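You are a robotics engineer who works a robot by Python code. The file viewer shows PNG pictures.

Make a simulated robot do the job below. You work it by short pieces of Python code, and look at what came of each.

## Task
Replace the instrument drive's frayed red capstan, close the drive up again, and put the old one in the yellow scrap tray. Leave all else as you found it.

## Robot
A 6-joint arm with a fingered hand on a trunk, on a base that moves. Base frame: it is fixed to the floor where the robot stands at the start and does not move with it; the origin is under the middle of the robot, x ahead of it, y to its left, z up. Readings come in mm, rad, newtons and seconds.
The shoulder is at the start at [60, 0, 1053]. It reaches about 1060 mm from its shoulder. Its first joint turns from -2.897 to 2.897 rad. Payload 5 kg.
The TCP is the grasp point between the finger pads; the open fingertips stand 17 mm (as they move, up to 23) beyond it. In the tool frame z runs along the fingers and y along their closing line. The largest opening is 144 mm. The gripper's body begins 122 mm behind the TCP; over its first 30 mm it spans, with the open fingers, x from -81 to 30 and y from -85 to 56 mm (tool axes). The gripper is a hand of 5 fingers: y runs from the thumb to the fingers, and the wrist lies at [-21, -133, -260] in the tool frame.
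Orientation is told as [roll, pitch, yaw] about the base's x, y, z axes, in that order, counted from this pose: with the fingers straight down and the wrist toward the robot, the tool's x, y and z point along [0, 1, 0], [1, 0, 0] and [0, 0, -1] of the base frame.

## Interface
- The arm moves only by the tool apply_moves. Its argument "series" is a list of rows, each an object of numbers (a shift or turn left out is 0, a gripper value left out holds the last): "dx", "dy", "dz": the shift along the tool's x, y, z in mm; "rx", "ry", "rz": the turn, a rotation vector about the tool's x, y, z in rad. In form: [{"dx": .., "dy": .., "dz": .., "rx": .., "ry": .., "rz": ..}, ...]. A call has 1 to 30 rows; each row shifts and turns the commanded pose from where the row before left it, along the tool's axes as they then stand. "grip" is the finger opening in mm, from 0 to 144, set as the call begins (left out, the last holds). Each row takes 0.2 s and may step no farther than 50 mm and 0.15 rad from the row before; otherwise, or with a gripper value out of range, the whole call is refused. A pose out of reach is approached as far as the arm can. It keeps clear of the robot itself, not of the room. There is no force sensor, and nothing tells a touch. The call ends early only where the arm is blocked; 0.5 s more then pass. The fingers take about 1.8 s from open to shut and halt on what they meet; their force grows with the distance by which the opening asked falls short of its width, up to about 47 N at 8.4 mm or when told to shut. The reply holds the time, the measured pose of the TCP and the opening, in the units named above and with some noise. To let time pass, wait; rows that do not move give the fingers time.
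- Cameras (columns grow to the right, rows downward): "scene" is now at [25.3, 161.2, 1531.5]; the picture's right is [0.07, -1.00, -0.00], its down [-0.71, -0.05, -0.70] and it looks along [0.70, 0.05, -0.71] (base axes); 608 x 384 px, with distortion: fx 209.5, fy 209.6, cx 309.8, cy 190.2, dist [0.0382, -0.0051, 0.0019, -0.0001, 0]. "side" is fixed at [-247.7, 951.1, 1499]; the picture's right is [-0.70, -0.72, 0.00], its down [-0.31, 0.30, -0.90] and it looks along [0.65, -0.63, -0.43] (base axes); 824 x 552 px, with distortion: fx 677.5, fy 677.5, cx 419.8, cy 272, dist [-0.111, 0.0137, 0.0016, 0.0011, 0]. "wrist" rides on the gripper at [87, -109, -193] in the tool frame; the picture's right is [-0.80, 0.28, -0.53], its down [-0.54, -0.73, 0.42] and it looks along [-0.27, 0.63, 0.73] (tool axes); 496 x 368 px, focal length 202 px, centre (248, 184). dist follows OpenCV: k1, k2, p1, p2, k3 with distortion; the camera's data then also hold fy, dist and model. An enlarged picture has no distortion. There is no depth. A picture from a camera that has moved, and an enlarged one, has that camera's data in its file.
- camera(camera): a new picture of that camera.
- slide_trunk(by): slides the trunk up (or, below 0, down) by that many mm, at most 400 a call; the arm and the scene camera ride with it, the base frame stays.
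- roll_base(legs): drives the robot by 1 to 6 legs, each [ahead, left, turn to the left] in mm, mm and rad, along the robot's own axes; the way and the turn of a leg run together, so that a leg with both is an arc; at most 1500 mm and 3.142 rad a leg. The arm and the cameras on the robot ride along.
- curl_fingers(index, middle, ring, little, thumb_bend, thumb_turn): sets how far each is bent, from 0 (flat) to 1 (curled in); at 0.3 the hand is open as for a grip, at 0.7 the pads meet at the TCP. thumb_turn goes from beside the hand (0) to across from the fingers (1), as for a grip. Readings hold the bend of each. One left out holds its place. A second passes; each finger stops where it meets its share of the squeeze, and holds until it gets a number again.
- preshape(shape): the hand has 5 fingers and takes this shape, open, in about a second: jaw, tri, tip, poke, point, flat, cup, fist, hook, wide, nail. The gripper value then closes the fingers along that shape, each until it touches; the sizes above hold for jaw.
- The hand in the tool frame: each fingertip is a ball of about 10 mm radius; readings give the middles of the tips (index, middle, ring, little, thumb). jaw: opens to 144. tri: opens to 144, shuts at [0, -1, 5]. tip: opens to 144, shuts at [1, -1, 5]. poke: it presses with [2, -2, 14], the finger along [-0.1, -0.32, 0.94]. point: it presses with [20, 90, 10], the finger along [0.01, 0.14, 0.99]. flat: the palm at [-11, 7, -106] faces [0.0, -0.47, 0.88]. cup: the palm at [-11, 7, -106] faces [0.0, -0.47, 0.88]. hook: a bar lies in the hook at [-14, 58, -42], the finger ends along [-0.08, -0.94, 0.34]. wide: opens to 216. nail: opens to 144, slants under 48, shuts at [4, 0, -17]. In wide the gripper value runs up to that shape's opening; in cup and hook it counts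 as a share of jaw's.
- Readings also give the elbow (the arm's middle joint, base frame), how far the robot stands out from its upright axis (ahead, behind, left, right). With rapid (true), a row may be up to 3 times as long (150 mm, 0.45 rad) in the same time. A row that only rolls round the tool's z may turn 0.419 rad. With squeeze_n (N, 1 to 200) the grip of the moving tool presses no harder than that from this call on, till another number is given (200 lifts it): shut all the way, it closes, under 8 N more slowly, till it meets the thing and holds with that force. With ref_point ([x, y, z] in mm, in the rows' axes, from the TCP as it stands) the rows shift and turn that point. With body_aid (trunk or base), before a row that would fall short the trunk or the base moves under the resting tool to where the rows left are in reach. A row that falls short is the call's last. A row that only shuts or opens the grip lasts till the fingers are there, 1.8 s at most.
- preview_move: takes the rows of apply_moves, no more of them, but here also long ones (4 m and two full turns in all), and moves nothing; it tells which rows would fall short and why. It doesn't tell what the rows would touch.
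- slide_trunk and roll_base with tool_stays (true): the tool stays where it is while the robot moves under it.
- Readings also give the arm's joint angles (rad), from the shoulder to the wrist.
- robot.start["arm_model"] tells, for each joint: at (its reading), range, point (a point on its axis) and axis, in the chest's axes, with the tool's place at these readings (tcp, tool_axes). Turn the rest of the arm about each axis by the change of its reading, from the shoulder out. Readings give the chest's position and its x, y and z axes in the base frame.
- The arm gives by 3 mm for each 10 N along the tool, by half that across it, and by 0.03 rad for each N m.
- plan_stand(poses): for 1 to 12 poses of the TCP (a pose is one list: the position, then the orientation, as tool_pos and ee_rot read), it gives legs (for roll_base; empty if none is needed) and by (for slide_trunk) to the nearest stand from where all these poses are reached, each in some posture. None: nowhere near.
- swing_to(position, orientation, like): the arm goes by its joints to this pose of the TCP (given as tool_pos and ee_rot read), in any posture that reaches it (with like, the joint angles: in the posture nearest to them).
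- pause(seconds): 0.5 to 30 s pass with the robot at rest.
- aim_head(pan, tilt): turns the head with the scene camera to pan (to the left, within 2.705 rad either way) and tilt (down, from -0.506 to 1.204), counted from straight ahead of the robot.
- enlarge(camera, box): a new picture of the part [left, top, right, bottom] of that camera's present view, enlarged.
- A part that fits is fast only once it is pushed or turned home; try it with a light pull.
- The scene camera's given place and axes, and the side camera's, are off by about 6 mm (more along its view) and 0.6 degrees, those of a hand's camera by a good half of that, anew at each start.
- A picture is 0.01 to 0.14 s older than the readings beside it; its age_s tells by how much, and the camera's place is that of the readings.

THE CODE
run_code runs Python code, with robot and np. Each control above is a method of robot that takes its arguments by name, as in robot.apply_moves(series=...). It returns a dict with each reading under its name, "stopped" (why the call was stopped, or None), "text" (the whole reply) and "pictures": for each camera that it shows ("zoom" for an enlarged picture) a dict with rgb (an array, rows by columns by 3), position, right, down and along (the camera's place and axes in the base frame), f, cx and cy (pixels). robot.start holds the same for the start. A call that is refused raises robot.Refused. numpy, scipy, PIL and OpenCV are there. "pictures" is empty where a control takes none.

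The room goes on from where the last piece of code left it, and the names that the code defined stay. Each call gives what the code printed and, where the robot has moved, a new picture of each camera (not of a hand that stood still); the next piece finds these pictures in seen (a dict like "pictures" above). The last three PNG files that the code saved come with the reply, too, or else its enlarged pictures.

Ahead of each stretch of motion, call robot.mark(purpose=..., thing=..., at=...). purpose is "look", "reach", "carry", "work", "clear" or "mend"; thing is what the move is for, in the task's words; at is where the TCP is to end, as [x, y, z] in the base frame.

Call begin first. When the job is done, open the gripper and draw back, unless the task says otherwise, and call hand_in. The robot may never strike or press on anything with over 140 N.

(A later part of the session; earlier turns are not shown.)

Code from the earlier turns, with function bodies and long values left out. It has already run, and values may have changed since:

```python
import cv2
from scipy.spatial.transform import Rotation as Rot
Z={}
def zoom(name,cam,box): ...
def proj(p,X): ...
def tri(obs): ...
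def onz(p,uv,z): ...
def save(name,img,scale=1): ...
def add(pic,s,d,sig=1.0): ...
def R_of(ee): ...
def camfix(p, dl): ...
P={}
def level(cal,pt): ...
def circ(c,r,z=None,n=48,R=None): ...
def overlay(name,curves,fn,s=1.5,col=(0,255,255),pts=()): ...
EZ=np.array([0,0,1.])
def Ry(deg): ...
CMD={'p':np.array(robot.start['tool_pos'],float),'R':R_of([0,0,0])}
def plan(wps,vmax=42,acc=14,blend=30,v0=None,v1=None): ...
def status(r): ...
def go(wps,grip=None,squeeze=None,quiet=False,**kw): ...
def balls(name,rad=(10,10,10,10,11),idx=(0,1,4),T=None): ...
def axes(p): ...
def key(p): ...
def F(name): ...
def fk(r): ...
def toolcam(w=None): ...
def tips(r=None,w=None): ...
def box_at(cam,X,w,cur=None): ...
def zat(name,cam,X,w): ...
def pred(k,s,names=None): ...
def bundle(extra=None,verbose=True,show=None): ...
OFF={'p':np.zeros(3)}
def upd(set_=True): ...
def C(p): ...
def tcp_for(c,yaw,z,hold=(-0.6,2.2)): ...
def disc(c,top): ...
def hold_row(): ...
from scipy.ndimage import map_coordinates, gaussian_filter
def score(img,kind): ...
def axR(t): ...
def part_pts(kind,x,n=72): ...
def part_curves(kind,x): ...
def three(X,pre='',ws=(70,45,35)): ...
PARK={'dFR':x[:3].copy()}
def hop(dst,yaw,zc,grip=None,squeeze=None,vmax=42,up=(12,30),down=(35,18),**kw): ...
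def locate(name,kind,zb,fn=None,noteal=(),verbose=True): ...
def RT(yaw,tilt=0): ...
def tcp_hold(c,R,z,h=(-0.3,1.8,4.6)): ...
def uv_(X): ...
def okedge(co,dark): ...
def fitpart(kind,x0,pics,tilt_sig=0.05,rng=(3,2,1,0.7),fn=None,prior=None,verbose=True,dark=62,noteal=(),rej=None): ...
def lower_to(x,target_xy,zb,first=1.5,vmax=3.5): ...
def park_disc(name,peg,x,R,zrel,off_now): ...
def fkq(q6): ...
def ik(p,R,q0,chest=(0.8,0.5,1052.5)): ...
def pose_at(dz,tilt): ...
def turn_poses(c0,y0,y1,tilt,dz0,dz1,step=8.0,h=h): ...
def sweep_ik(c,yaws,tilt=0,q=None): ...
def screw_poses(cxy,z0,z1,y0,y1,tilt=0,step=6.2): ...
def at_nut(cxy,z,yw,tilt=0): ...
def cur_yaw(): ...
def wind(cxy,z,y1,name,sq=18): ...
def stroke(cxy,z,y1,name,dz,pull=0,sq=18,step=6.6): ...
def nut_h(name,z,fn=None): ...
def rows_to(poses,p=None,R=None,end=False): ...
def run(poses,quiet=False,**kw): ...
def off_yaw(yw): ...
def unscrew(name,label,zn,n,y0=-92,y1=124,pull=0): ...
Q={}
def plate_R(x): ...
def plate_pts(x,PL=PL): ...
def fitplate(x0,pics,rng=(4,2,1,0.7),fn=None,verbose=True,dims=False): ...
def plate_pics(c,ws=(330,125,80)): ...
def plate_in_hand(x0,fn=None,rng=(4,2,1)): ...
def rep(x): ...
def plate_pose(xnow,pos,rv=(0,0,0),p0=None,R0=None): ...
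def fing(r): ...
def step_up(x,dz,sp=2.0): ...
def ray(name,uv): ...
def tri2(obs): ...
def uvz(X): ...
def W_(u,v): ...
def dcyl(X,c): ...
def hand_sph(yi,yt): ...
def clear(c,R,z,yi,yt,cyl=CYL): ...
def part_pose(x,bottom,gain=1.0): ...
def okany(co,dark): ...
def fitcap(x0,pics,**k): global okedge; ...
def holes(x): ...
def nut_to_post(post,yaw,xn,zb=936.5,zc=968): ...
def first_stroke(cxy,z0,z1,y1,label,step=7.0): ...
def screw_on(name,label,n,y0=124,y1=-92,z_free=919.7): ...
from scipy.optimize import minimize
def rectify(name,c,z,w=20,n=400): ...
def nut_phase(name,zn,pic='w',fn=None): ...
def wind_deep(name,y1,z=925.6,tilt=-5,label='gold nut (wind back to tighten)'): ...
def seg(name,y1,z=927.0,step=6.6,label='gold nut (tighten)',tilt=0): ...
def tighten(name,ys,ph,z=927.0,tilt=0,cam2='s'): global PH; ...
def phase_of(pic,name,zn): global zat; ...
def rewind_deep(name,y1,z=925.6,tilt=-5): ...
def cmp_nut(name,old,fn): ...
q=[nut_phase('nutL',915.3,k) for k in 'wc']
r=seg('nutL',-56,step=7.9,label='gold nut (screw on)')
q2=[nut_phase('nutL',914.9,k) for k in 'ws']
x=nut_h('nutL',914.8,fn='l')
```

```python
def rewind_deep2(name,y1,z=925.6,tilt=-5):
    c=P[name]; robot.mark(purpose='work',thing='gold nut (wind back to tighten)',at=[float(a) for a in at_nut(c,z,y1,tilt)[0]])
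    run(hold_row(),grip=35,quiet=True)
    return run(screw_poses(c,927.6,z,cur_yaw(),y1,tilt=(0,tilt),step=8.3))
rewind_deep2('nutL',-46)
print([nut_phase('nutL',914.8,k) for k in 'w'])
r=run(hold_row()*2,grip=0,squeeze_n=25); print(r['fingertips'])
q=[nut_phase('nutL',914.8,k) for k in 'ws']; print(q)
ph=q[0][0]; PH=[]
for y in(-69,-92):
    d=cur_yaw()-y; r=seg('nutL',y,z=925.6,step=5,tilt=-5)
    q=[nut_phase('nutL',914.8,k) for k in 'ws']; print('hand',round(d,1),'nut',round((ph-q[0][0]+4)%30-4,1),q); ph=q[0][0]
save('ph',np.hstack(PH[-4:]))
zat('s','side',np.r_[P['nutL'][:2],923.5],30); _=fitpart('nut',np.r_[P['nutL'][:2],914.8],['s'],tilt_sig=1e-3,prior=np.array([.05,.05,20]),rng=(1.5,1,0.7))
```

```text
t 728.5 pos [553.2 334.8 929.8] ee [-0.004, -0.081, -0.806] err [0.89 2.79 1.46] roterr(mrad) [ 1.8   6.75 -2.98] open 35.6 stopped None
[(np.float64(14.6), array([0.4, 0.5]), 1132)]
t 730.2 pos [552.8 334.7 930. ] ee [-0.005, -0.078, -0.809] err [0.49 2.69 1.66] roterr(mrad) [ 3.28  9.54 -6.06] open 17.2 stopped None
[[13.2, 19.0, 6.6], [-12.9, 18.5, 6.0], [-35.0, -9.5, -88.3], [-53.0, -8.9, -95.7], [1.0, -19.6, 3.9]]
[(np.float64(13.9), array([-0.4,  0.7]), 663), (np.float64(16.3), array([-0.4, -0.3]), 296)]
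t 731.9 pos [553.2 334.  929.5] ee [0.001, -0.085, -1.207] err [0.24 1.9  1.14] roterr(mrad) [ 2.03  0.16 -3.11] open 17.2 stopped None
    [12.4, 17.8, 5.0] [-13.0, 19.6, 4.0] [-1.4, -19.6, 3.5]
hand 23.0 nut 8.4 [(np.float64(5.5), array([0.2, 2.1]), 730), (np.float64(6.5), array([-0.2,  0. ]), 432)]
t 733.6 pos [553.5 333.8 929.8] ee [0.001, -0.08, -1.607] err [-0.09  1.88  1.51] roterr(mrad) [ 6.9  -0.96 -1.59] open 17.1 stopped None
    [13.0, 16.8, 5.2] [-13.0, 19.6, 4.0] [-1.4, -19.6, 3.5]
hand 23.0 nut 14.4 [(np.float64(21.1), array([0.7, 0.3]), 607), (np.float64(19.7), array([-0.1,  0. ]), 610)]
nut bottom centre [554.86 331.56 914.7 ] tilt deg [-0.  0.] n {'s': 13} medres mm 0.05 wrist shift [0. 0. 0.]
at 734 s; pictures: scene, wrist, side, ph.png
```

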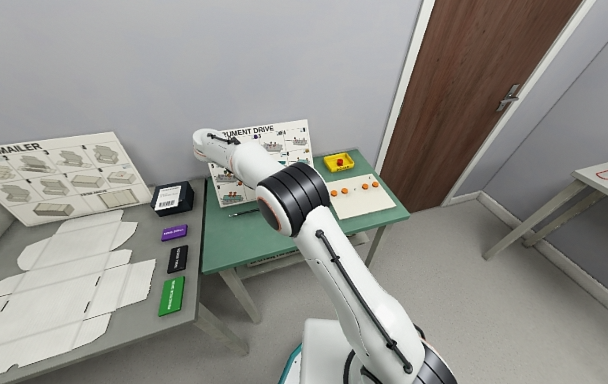

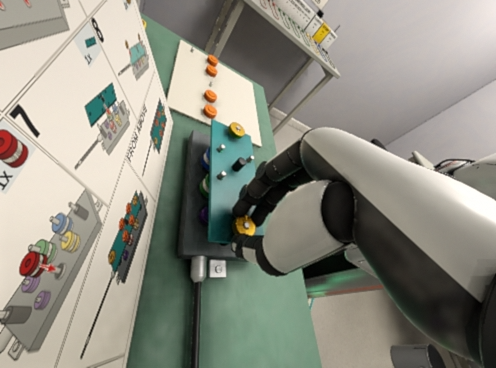

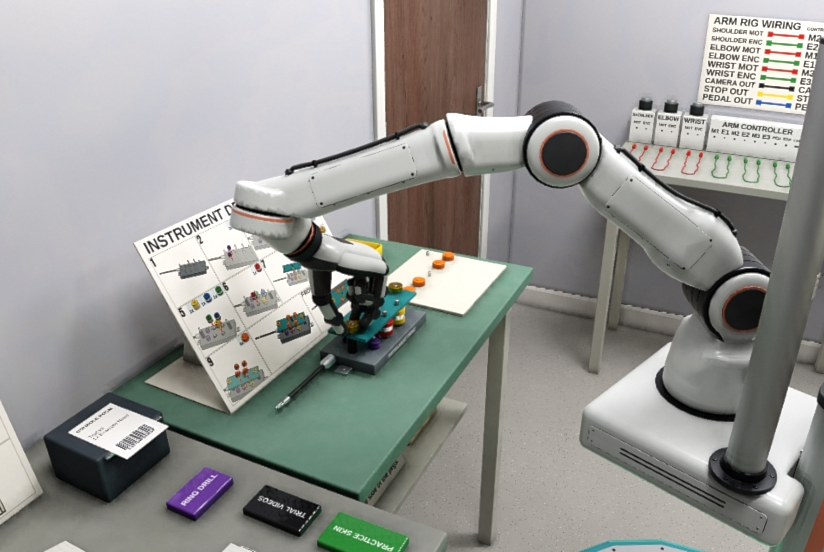

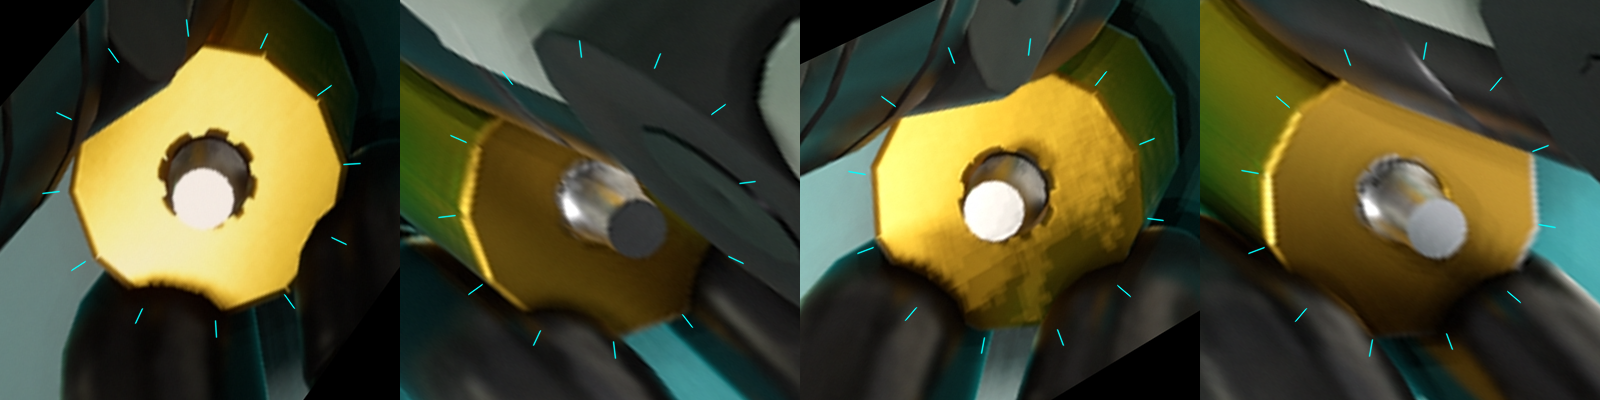

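```python
o=cmp_nut('nutL',['sd_n','sc_d'],'cmp')
A,B=o[0].astype(float),o[2].astype(float)
def ridge(im,cols,r0,r1):
    out=[]
    for c in cols:
        v=im[r0:r1,c-2:c+3,:2].mean((1,2)); j=np.argmax(v); w=np.clip(v-0.6*v[j]-0.4*np.median(v),0,None); w[:max(0,j-6)]=0; w[j+7:]=0
        out.append(r0+(w*np.arange(len(v))).sum()/w.sum())
    return np.array(out)
cols=range(205,295,10); print((ridge(B,cols,165,230)-ridge(A,cols,165,230))/10)
save('cmp2',np.hstack([o[0],o[2]]),2)
```

```text
[0.01 0.11 0.1  0.15 0.21 0.1  0.13 0.16 0.21]
at 734 s; pictures: cmp.png, cmp2.png
```

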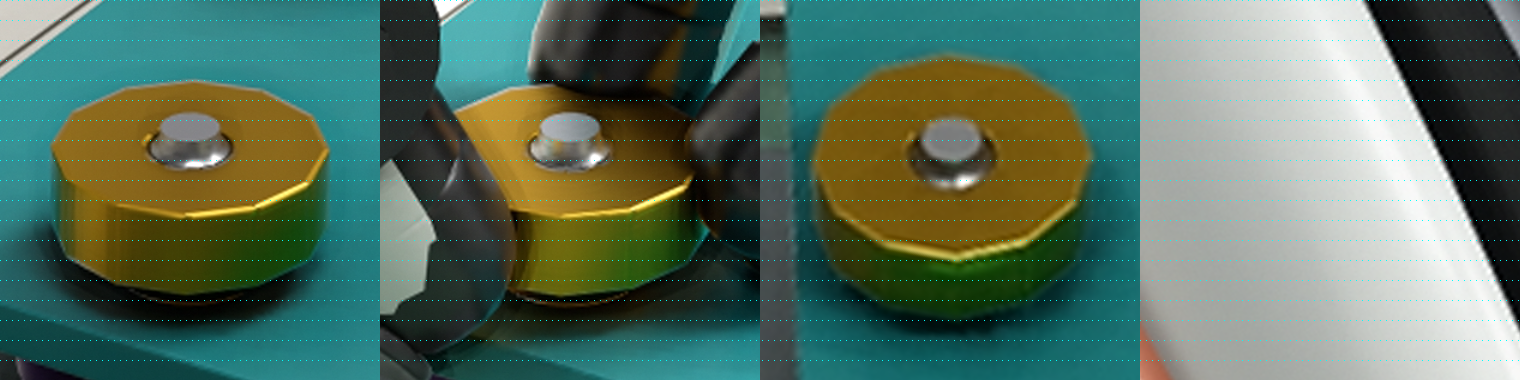

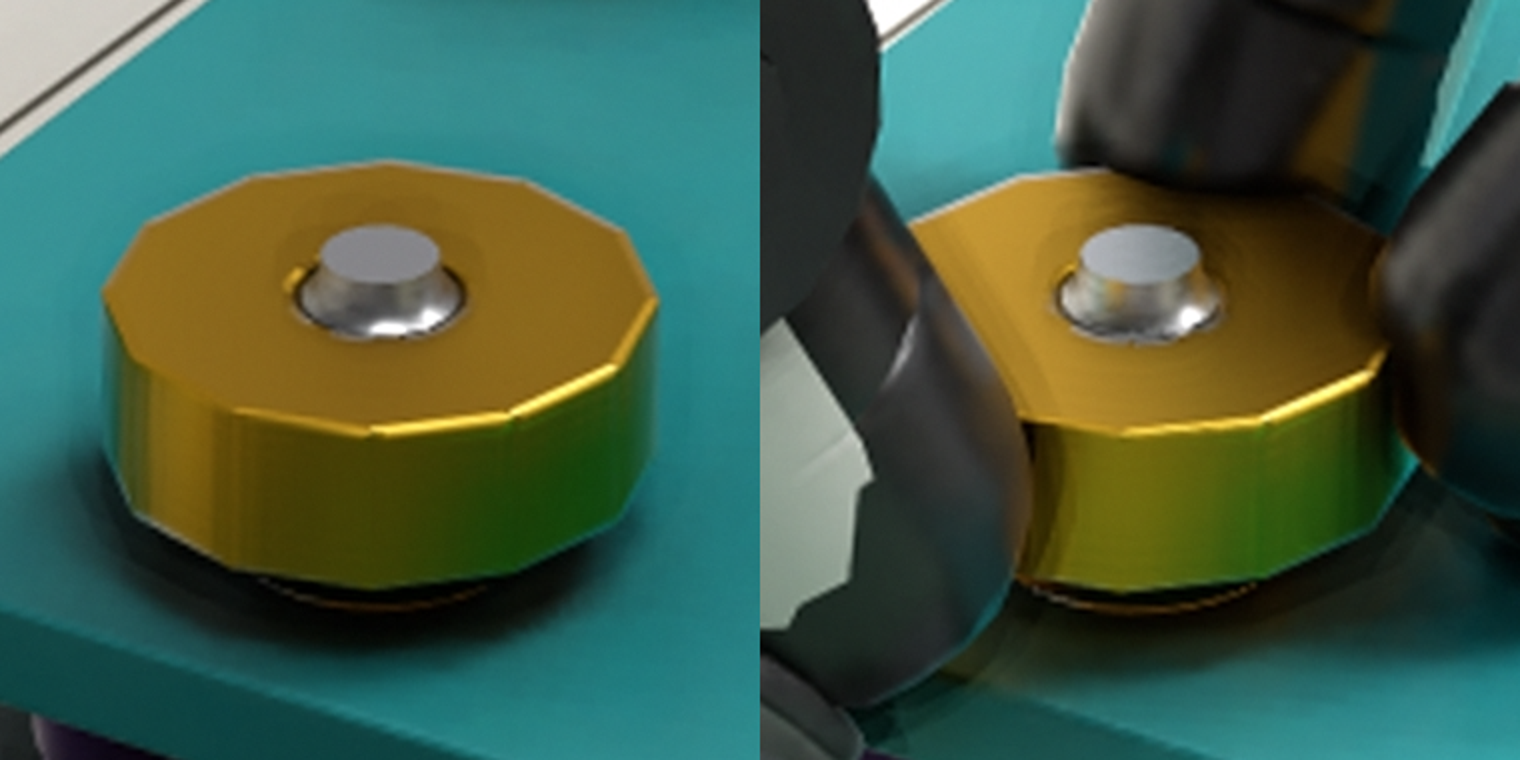

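```python
pinuv={'NR':(24,-26),'NL':(-24,-26),'FR':(24,26),'FL':(-24,26)}
def cyls(me,present):
    d={'knob':(W_(0,0),7.3,914,934.3),'nutR':(W_(69.7,0),14,914,928.5),'nutL':(W_(-94.4,0),14,914,928.7)}
    for k,uv in pinuv.items():
        if k==me: continue
        d[k]=(W_(*uv),14,914,928.6) if k in present else (W_(*uv),4,914,925.3)
    return d
for me,pres in(('NR',[]),('NL',['NR']),('FR',['NR','NL']),('FL',['NR','NL','FR'])):
    print(me)
    for yw in range(-40,121,10):
        d=clear(W_(*pinuv[me]),RT(yw),927.6,26.5,27.5,cyls(me,pres)); s=sorted(d.items(),key=lambda a:a[1])[:2]
        if s[0][1]>0: print('  ',yw,s)
```

```text
NR
   -40 [('nutR', 3.8), ('NL', 11.4)]
   -30 [('nutR', 0.8), ('FR', 15.0)]
   0 [('nutR', 1.7), ('knob', 3.9)]
   120 [('nutR', 0.8), ('knob', 1.2)]
NL
   40 [('knob', 3.8), ('FL', 8.9)]
   50 [('knob', 8.6), ('FL', 9.4)]
   60 [('FL', 11.6), ('NR', 12.3)]
   70 [('NR', 7.0), ('FL', 15.0)]
   80 [('NR', 1.9), ('nutL', 18.9)]
FR
   50 [('NR', 4.0), ('nutR', 5.6)]
   60 [('nutR', 1.1), ('NR', 9.1)]
FL
   -20 [('FR', 1.2), ('NL', 10.2)]
   -10 [('NL', 5.0), ('FR', 5.5)]
   0 [('NL', 0.4), ('FR', 10.0)]
at 734 s; pictures: none, as the robot has not moved
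```

```python
for yw in(-2,0,2,4,6): print(yw,sorted(clear(W_(24,-26),RT(yw),927.6,25.5,26.5,cyls('NR',[])).items(),key=lambda a:a[1])[:2])
robot.mark(purpose='clear',thing='gold nut',at=[555.0,332.0,965.0])
r=run(hold_row(),grip=35,squeeze_n=14)
def to_disc(name,yaw,zc=964,via=None):
    OFF['p']=np.array([0.6,0.6,2.3]); R=RT(yaw); c=PARK[name][:2]; tg=tcp_hold(c,R,870.8)
    robot.mark(purpose='reach',thing='orange disc',at=[float(a) for a in tg])
    r=hop(C(tg+EZ*22),R,zc,up=(14,30),down=(60,45),vmax=42,acc=10,v1=4); print(r['fingertips'],r['opening'])
    pics=three(np.r_[c,866])
    xs=fitpart('disc',np.r_[c,859.8],['s','c'],tilt_sig=0.02,noteal=['s'],fn='a',prior=np.array([2,2,1.]))
    xw=fitpart('disc',np.r_[c,859.8],['w'],tilt_sig=1e-3,fn='b')
    p,Rw=toolcam(Z['w']); inh=Rw.T@(xw[:3]-p); print('disc in tool (free depth)',inh)
    xw=fitpart('disc',np.r_[c,p[2]-(CMD['p'][2]+2.3-859.8)],['w'],tilt_sig=1e-3,prior=np.array([20,20,0.05]),verbose=False)
    inh2=Rw.T@(xw[:3]-p); print('disc in tool (depth by cmd)',inh2,'by fixed cams and cmd',R.T@(xs[:3]-CMD['p']-OFF['p']))
    return inh,inh2
inh,inh2=to_disc('dNR',15)
```

```text
-2 [('nutR', 1.7), ('knob', 4.4)]
0 [('nutR', 2.2), ('knob', 3.5)]
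2 [('knob', 2.6), ('nutR', 2.8)]
4 [('knob', 1.6), ('nutR', 3.4)]
6 [('knob', 0.7), ('nutR', 4.1)]
t 735.3 pos [554.5 333.2 929.4] ee [-0.001, -0.084, -1.61] err [0.91 1.28 1.11] roterr(mrad) [ 2.98  1.17 -4.76] open 33.8 stopped None
t 740.0 pos [681.5  45.8 895.8] ee [-0.001, 0.003, 0.251] err [-0.19  0.22  0.68] roterr(mrad) [ -2.08   2.98 -10.98] open 33.8 stopped None
[[12.6, 27.3, 6.3], [-12.2, 27.4, 6.0], [-35.1, -9.8, -79.3], [-51.8, -12.6, -85.9], [-1.2, -27.7, 3.7]] 33.8
disc bottom centre [683.79  46.39 859.93] tilt deg [-0.08 -0.08] n {'s': 65, 'c': 55} medres mm 0.08 wrist shift [0. 0. 0.]
disc bottom centre [683.11  47.6  862.31] tilt deg [ 0. -0.] n {'w': 75} medres mm 0.03 wrist shift [0. 0. 0.]
disc in tool (free depth) [ 1.32  1.49 34.96]
disc in tool (depth by cmd) [ 0.34  2.86 37.58] by fixed cams and cmd [-0.18  1.5  37.49]
at 740 s; pictures: scene, wrist, side, a.png, b.png
```

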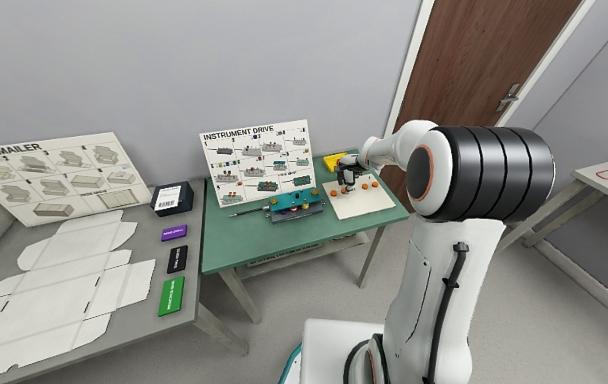

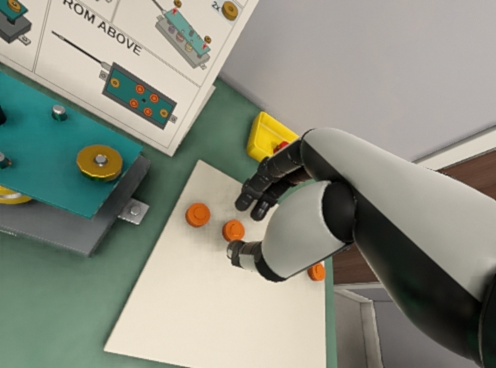

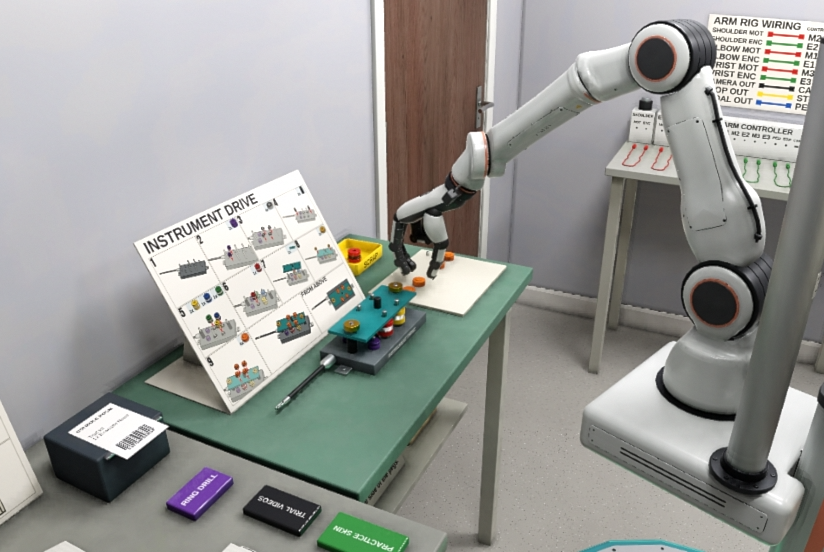

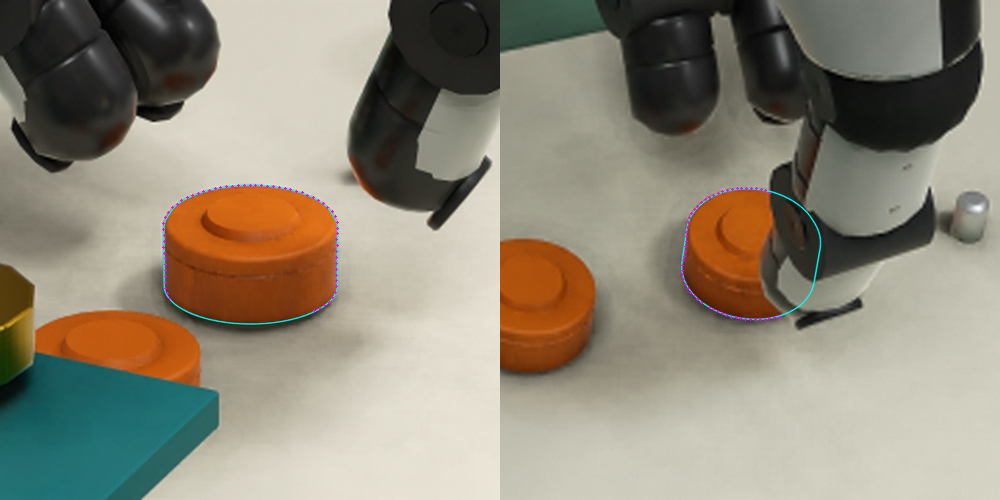

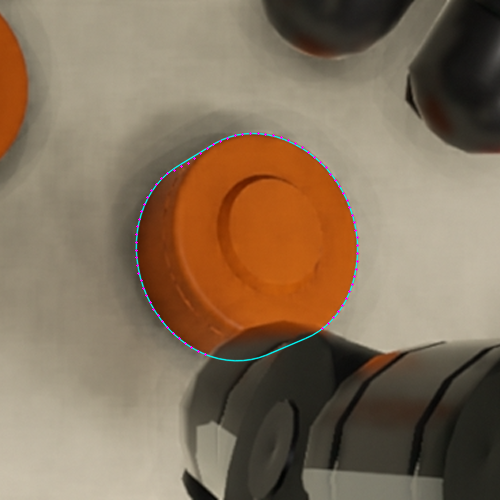

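```python
def pick_disc(name,dxy,dz=22.0,sq=12):
    R=CMD['R']; c=PARK[name][:2]; d=R@np.r_[dxy,0]; d[2]=0
    r=go([(CMD['p']+d-EZ*6,R),(CMD['p']+d-EZ*dz,R)],vmax=9,acc=4,v0=4,v1=2,blend=3)
    r=run(hold_row()*2,grip=0,squeeze_n=sq); print(r['fingertips'],r['opening'])
    robot.mark(purpose='carry',thing='orange disc',at=[float(a) for a in tcp_hold(Q['pin'+name[1:]],R,927.6)])
    r=go([(CMD['p']+EZ*16,R)],vmax=7,acc=2,v0=1.5,v1=5); print(r['fingertips'],r['opening'])
    pics=three(np.r_[c,882])
    x=fitpart('disc',np.r_[c,875.5],['s','c'],fn='a',tilt_sig=0.15,noteal=['s'],rng=(4,3,2,1,0.7))
    xw=fitpart('disc',x,['w'],tilt_sig=0.15,fn='b'); p,Rw=toolcam(Z['w'])
    print('in tool by wrist',Rw.T@(xw[:3]-p),'by fixed+cmd',R.T@(x[:3]-CMD['p']-OFF['p']),'axis in tool',R.T@axR(x[3:5])[:,2])
    return x
xd=pick_disc('dNR',(0.6,0.3),21.8)
```

```text
t 741.2 pos [681.8  45.6 876. ] ee [-0.001, 0.001, 0.251] err [-0.03 -0.64  2.68] roterr(mrad) [ -1.58   1.04 -10.98] open 33.8 stopped None
t 742.5 pos [681.6  45.9 875.9] ee [-0.001, 0.001, 0.251] err [-0.23 -0.34  2.58] roterr(mrad) [ -1.58   1.04 -10.98] open 19.6 stopped None
[[13.1, 20.2, 6.0], [-13.8, 19.4, 4.2], [-35.0, -9.6, -83.8], [-50.3, -10.9, -91.5], [1.3, -20.5, 4.2]] 19.6
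t 743.9 pos [681.8  47.4 892.3] ee [-0.001, 0.001, 0.251] err [-0.03  1.16  2.98] roterr(mrad) [ -1.58   1.04 -10.98] open 19.6 stopped None
[[12.2, 20.1, 5.7], [-12.0, 19.1, 5.6], [-35.1, -7.7, -93.0], [-51.4, -6.6, -100.0], [0.5, -20.9, 3.2]] 19.6
disc bottom centre [683.37  46.18 876.22] tilt deg [-0.64 -1.88] n {'s': 44, 'c': 28} medres mm 0.05 wrist shift [0. 0. 0.]
disc bottom centre [682.7   47.41 877.25] tilt deg [-0.84 -2.98] n {'w': 42} medres mm 0.05 wrist shift [0. 0. 0.]
in tool by wrist [ 0.45  1.72 14.91] by fixed+cmd [-0.89  0.73 15.4 ] axis in tool [ 0.02 -0.03 -1.  ]
at 744 s; pictures: scene, wrist, side, a.png, b.png
```

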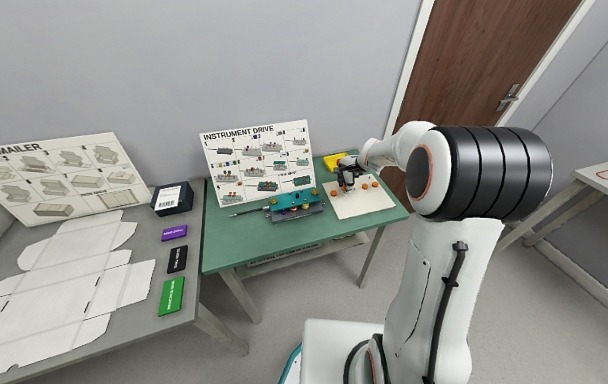

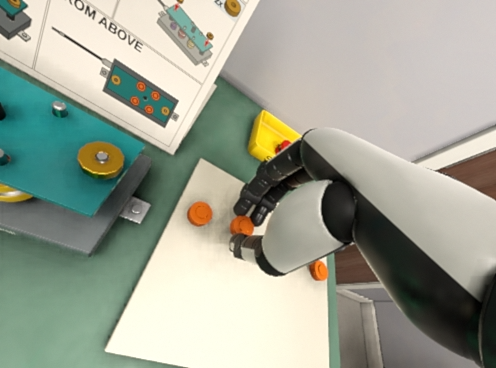

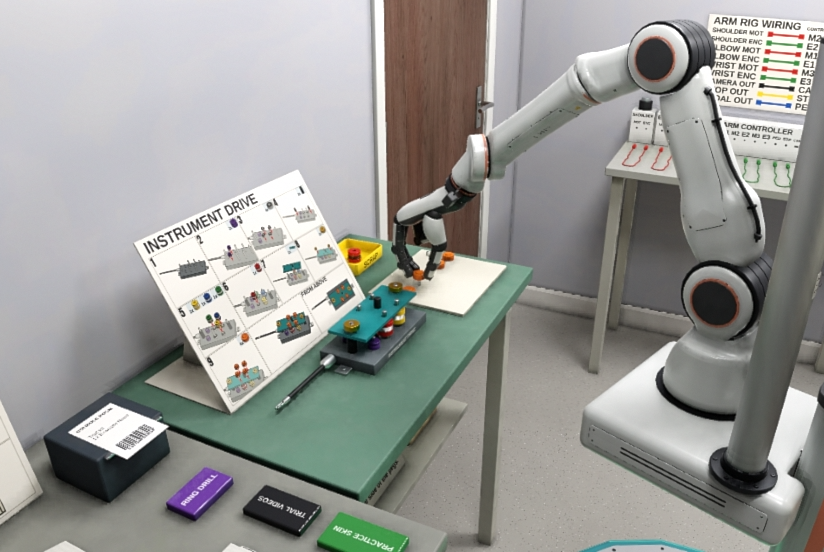

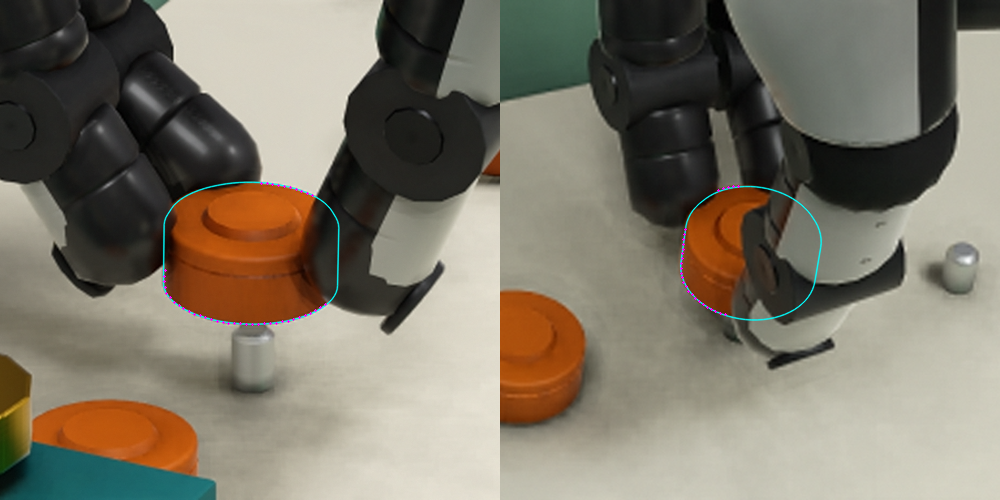

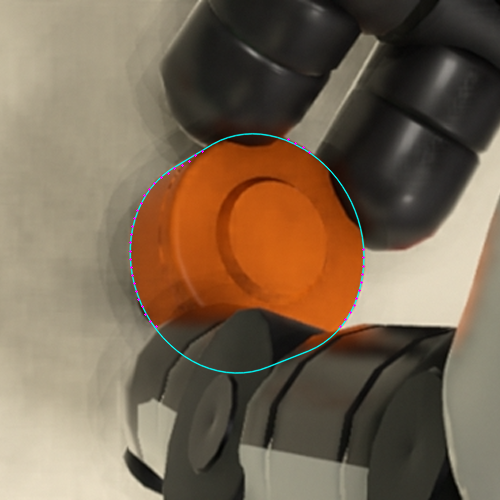

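```python
def carry_disc(name,x,yaw,hl,off=(0.8,0.7,2.2),zb=930.0,zc=964):
    pin=Q['pin'+name[1:]]; a=CMD['R'].T@axR(x[3:5])[:,2]
    R0=RT(yaw); rv=np.cross(R0@a,EZ)*0.7; R=Rot.from_rotvec(rv).as_matrix()@R0
    OFF['p']=np.array(off); end=np.r_[pin[:2],zb]-R@np.array(hl)-OFF['p']
    r=go([(np.r_[CMD['p'][:2],zc],CMD['R']),(np.r_[end[:2],zc],R),(end,R)],blend=[(55,50),(28,10)],vmax=40,acc=9,v0=7,v1=3); print(r['fingertips'],r['opening'])
    return see_disc(name,zb)
def see_disc(name,zb,fn='l',tilt_sig=0.05,rng=(4,3,2,1,0.7),prior=None):
    pin=Q['pin'+name[1:]]; pics=three(np.r_[pin[:2],zb+6])
    x=fitpart('disc',np.r_[pin[:2],zb],pics,fn=fn,tilt_sig=tilt_sig,rng=rng,prior=prior); print('   off pin',x[:2]-pin[:2]); return x
xd=carry_disc('dNR',xd,1.5,(-0.2,1.5,15.2))
```

```text
t 746.6 pos [569.4 213.1 943.6] ee [0.016, 0.02, 0.023] err [-0.53  1.87  0.54] roterr(mrad) [ 2.   -0.27 -3.16] open 19.6 stopped None
[[12.2, 20.1, 5.7], [-12.0, 19.1, 5.6], [-35.1, -7.7, -93.0], [-51.4, -6.6, -100.0], [0.5, -20.9, 3.2]] 19.6
disc bottom centre [571.82 212.61 929.35] tilt deg [-0.17 -1.58] n {'w': 17, 's': 27, 'c': 11} medres mm 0.03 wrist shift [ 0.42 -0.54  0.37]
   off pin [-0.12  0.68]
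at 747 s; pictures: scene, wrist, side, l.png
```

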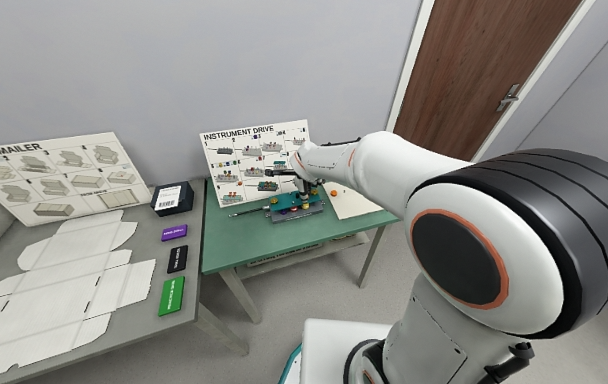

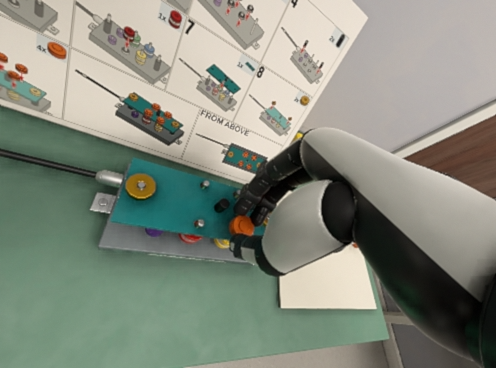

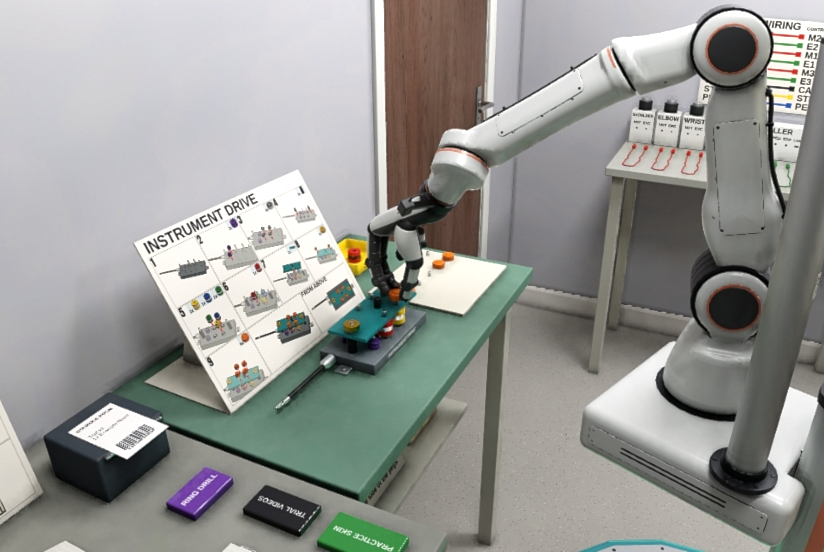

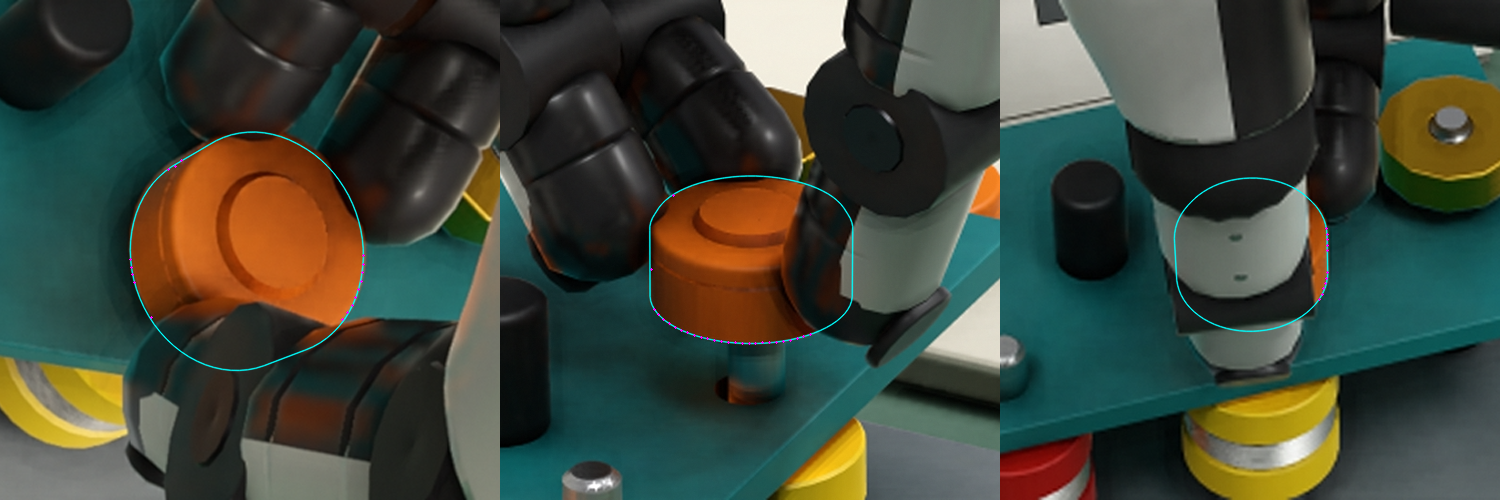

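```python
def seat_disc(name,x):
    pin=Q['pin'+name[1:]]; d=np.r_[(pin[:2]-x[:2])*0.8,0]; R=CMD['R']
    seat=CMD['p']+d+EZ*(916.6-x[2])
    r=go([(CMD['p']+d-EZ*2,R),(seat,R)],vmax=2.8,acc=1,v0=2,v1=1.5,blend=1); print(r['fingertips'],r['opening'])
    return seat
def disc_z(name,zb=916.8,fn='l'):
    return see_disc(name,zb,fn=fn,tilt_sig=0.02,rng=(3,2,1,0.7),prior=np.array([.5,.5,20]))
seat=seat_disc('dNR',xd); xd=disc_z('dNR',917)
```

```text
t 748.1 pos [571.8 212.7 933.3] ee [0.016, 0.02, 0.024] err [1.81 1.99 2.95] roterr(mrad) [ 2.   -0.27 -2.16] open 19.6 stopped None
[[11.9, 19.1, 4.8], [-12.0, 19.1, 5.6], [-35.1, -7.7, -93.0], [-51.4, -6.6, -100.0], [0.4, -21.1, 4.2]] 19.6
disc bottom centre [571.77 212.23 917.94] tilt deg [-0.3  -0.25] n {'w': 23, 's': 3, 'c': 13} medres mm 0.05 wrist shift [-0.1  -0.2   0.29]
   off pin [-0.17  0.31]
at 748 s; pictures: scene, wrist, side, l.png
```

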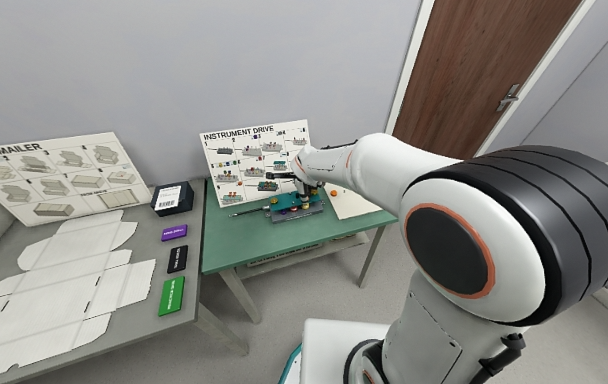

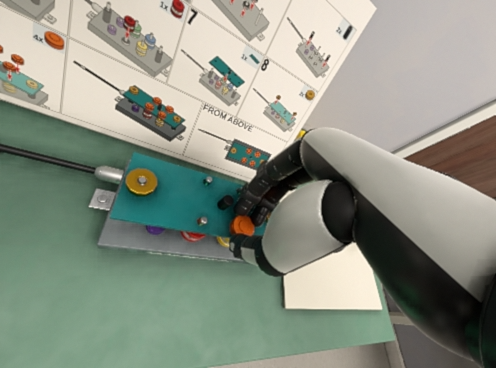

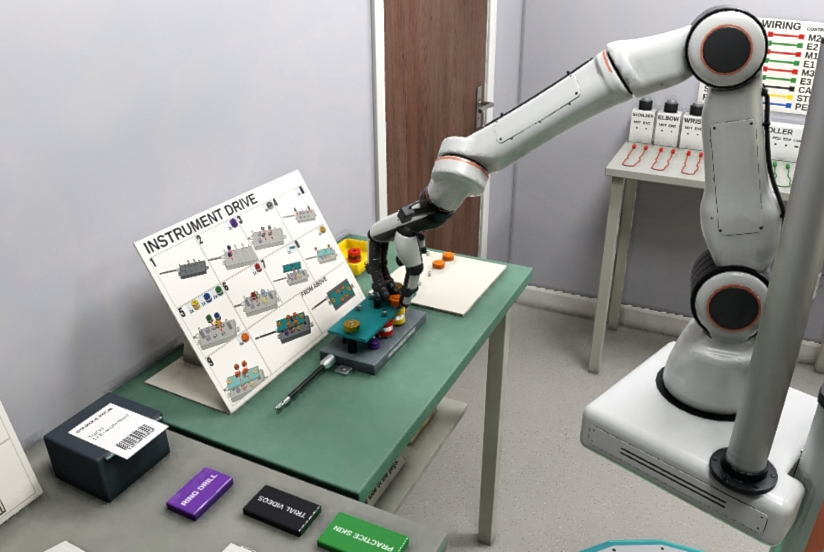

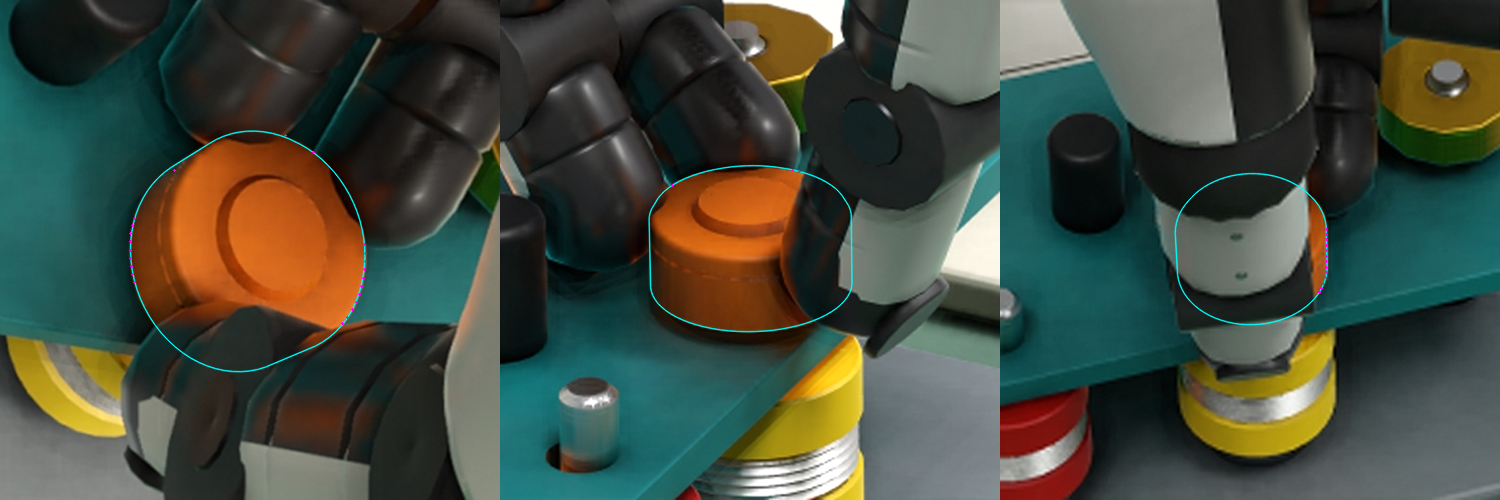

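```python
R=CMD['R']
robot.mark(purpose='work',thing='orange disc (press home)',at=[float(a) for a in seat+OFF['p']])
r=run([(seat-EZ*d,R) for d in(1.5,3,4.5,6,7)],grip=0,squeeze_n=16); print(r['fingertips'],r['opening'])
xd=disc_z('dNR',916.8)
```

```text
t 749.3 pos [571.  212.9 930.8] ee [0.015, 0.016, 0.024] err [0.95 2.19 7.45] roterr(mrad) [ 1.1  -4.3  -2.14] open 19.5 stopped None
[[11.9, 19.1, 4.8], [-12.4, 18.0, 5.2], [-36.1, -5.2, -92.7], [-53.1, -7.4, -101.0], [0.4, -21.1, 4.2]] 19.5
disc bottom centre [571.31 211.91 916.87] tilt deg [ 0.4  -0.74] n {'w': 19, 's': 4, 'c': 12} medres mm 0.08 wrist shift [-0.52 -0.26  0.23]
   off pin [-0.64 -0.02]
at 749 s; pictures: scene, wrist, side, l.png
```

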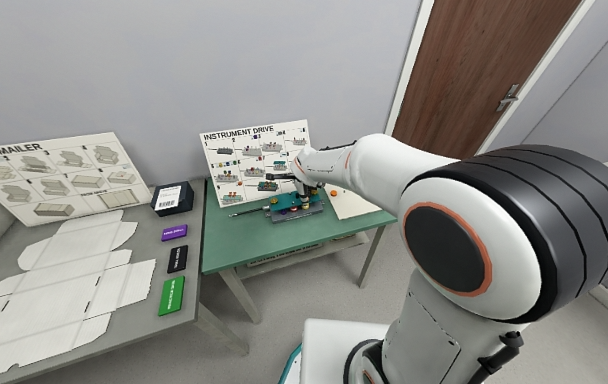

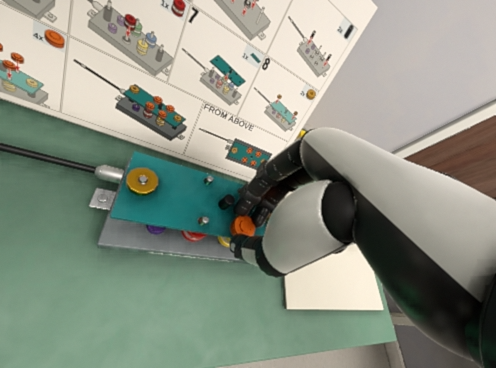

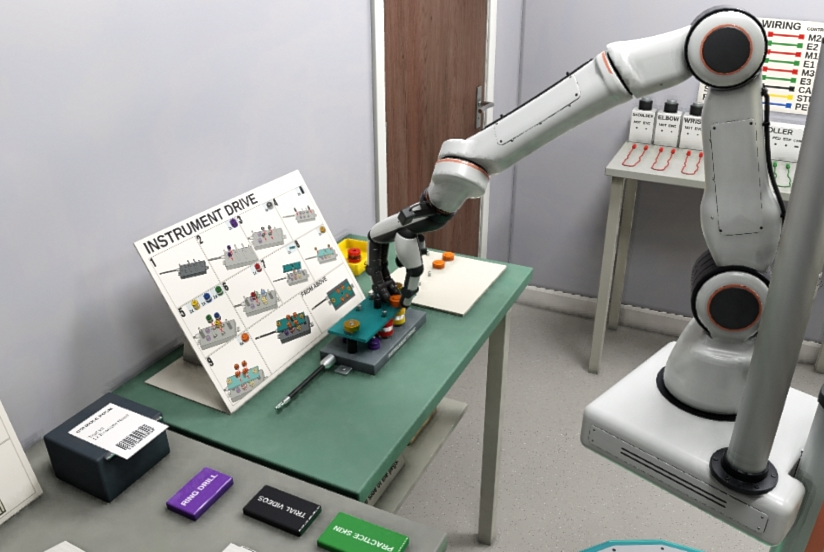

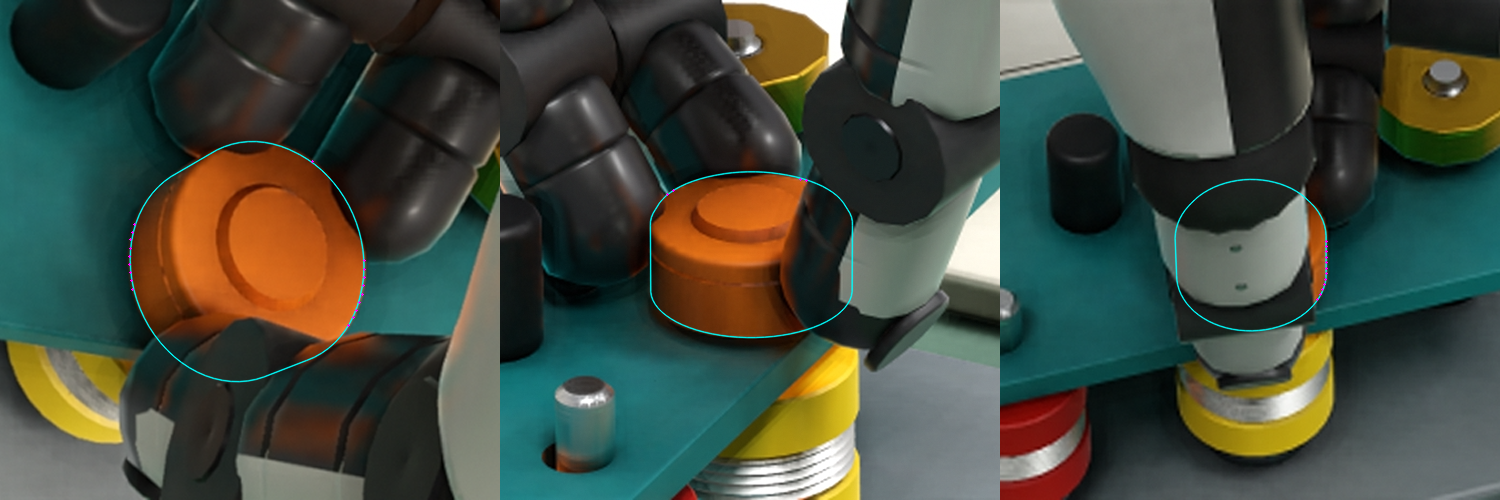

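```python
def view(k,X,n=380,w=19):
    p=F(k); a=np.linspace(-w,w,n); A,B=np.meshgrid(a,a); v=X-p['position']; v/=np.linalg.norm(v); e1=np.cross(v,EZ); e1/=np.linalg.norm(e1); e2=np.cross(v,e1)
    q=proj(p,X+A.reshape(-1,1)*e1+B.reshape(-1,1)*e2)-0.5
    return cv2.remap(p['rgb'],q[:,0].reshape(n,n).astype(np.float32),q[:,1].reshape(n,n).astype(np.float32),cv2.INTER_CUBIC),-e2[2]
def cmp_disc(name,old=None,fn='cmp'):
    X=np.r_[Q['pin'+name[1:]][:2],924]; zat('s','side',X,22)
    if old is None:
        old='sd_d'; p=F('sd_o'); uv=proj(p,X)[0]
        if 90<uv[0]<730 and 70<uv[1]<480: old='sd_o'
    A,cz=view(old,X); B,_=view('s',X)
    def feat(im):
        f=gaussian_filter(im.astype(float),(2,2,0)); m=(f[...,0]>1.5*f[...,1])&(f[...,0]>2.2*f[...,2])&(f[...,0]>70)
        g=np.log(f[...,0]+5); g=g-gaussian_filter(g,9); return g,m
    ga,ma=feat(A); gb,mb=feat(B); m=cv2.erode((ma&mb).astype(np.uint8),np.ones((25,25),np.uint8))>0
    I,J=np.nonzero(m); S={}
    def cc(d): 
        b=map_coordinates(gb,[I+d[0],J+d[1]],order=1); a=ga[I,J]; return -np.corrcoef(a,b)[0,1]
    d0=min(((cc((i,j)),i,j) for i in range(-24,9,2) for j in range(-10,11,2)))
    so=minimize(cc,d0[1:],method='Nelder-Mead',options=dict(initial_simplex=np.array(d0[1:])+np.array([[0,0],[1,0],[0,1.]])))
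    dz=-so.x[0]/9.97/cz; print('   ',name,'vs',old,': higher by %.2f mm, sideways %.2f, corr %.2f, n %d'%(dz,so.x[1]/9.97,-so.fun,len(I)))
    if fn:
        im=np.hstack([A,B]).copy()
        for y in range(0,380,20): im[y,::8]=(0,255,255)
        save(fn,im,1.5)
    return dz
cmp_disc('dNR',fn='a')
robot.mark(purpose='work',thing='orange disc (light pull)',at=[float(a) for a in seat+OFF['p']])
r=run([(seat-EZ*d,R) for d in(5,2.5,0.5,-0.7,-1.2)]); print(r['fingertips'],r['opening'])
cmp_disc('dNR',fn='b'); xd=disc_z('dNR',916.8)
```

```text
dNR vs sd_o : higher by 0.01 mm, sideways -0.21, corr 0.87, n 23964
t 750.4 pos [570.3 211.9 932.1] ee [0.017, 0.023, 0.024] err [0.29 1.21 0.55] roterr(mrad) [ 2.92  2.75 -2.18] open 19.2 stopped None
[[11.9, 19.1, 4.8], [-13.2, 18.5, 5.3], [-36.1, -5.2, -92.7], [-51.8, -7.0, -99.8], [0.0, -19.6, 4.6]] 19.2
    dNR vs sd_o : higher by -0.00 mm, sideways -0.16, corr 0.86, n 24103
disc bottom centre [571.91 211.91 916.46] tilt deg [-0.97 -0.44] n {'w': 21, 's': 5, 'c': 11} medres mm 0.07 wrist shift [0.18 0.45 0.28]
   off pin [-0.03 -0.01]
at 750 s; pictures: scene, wrist, side, a.png, b.png, l.png
```

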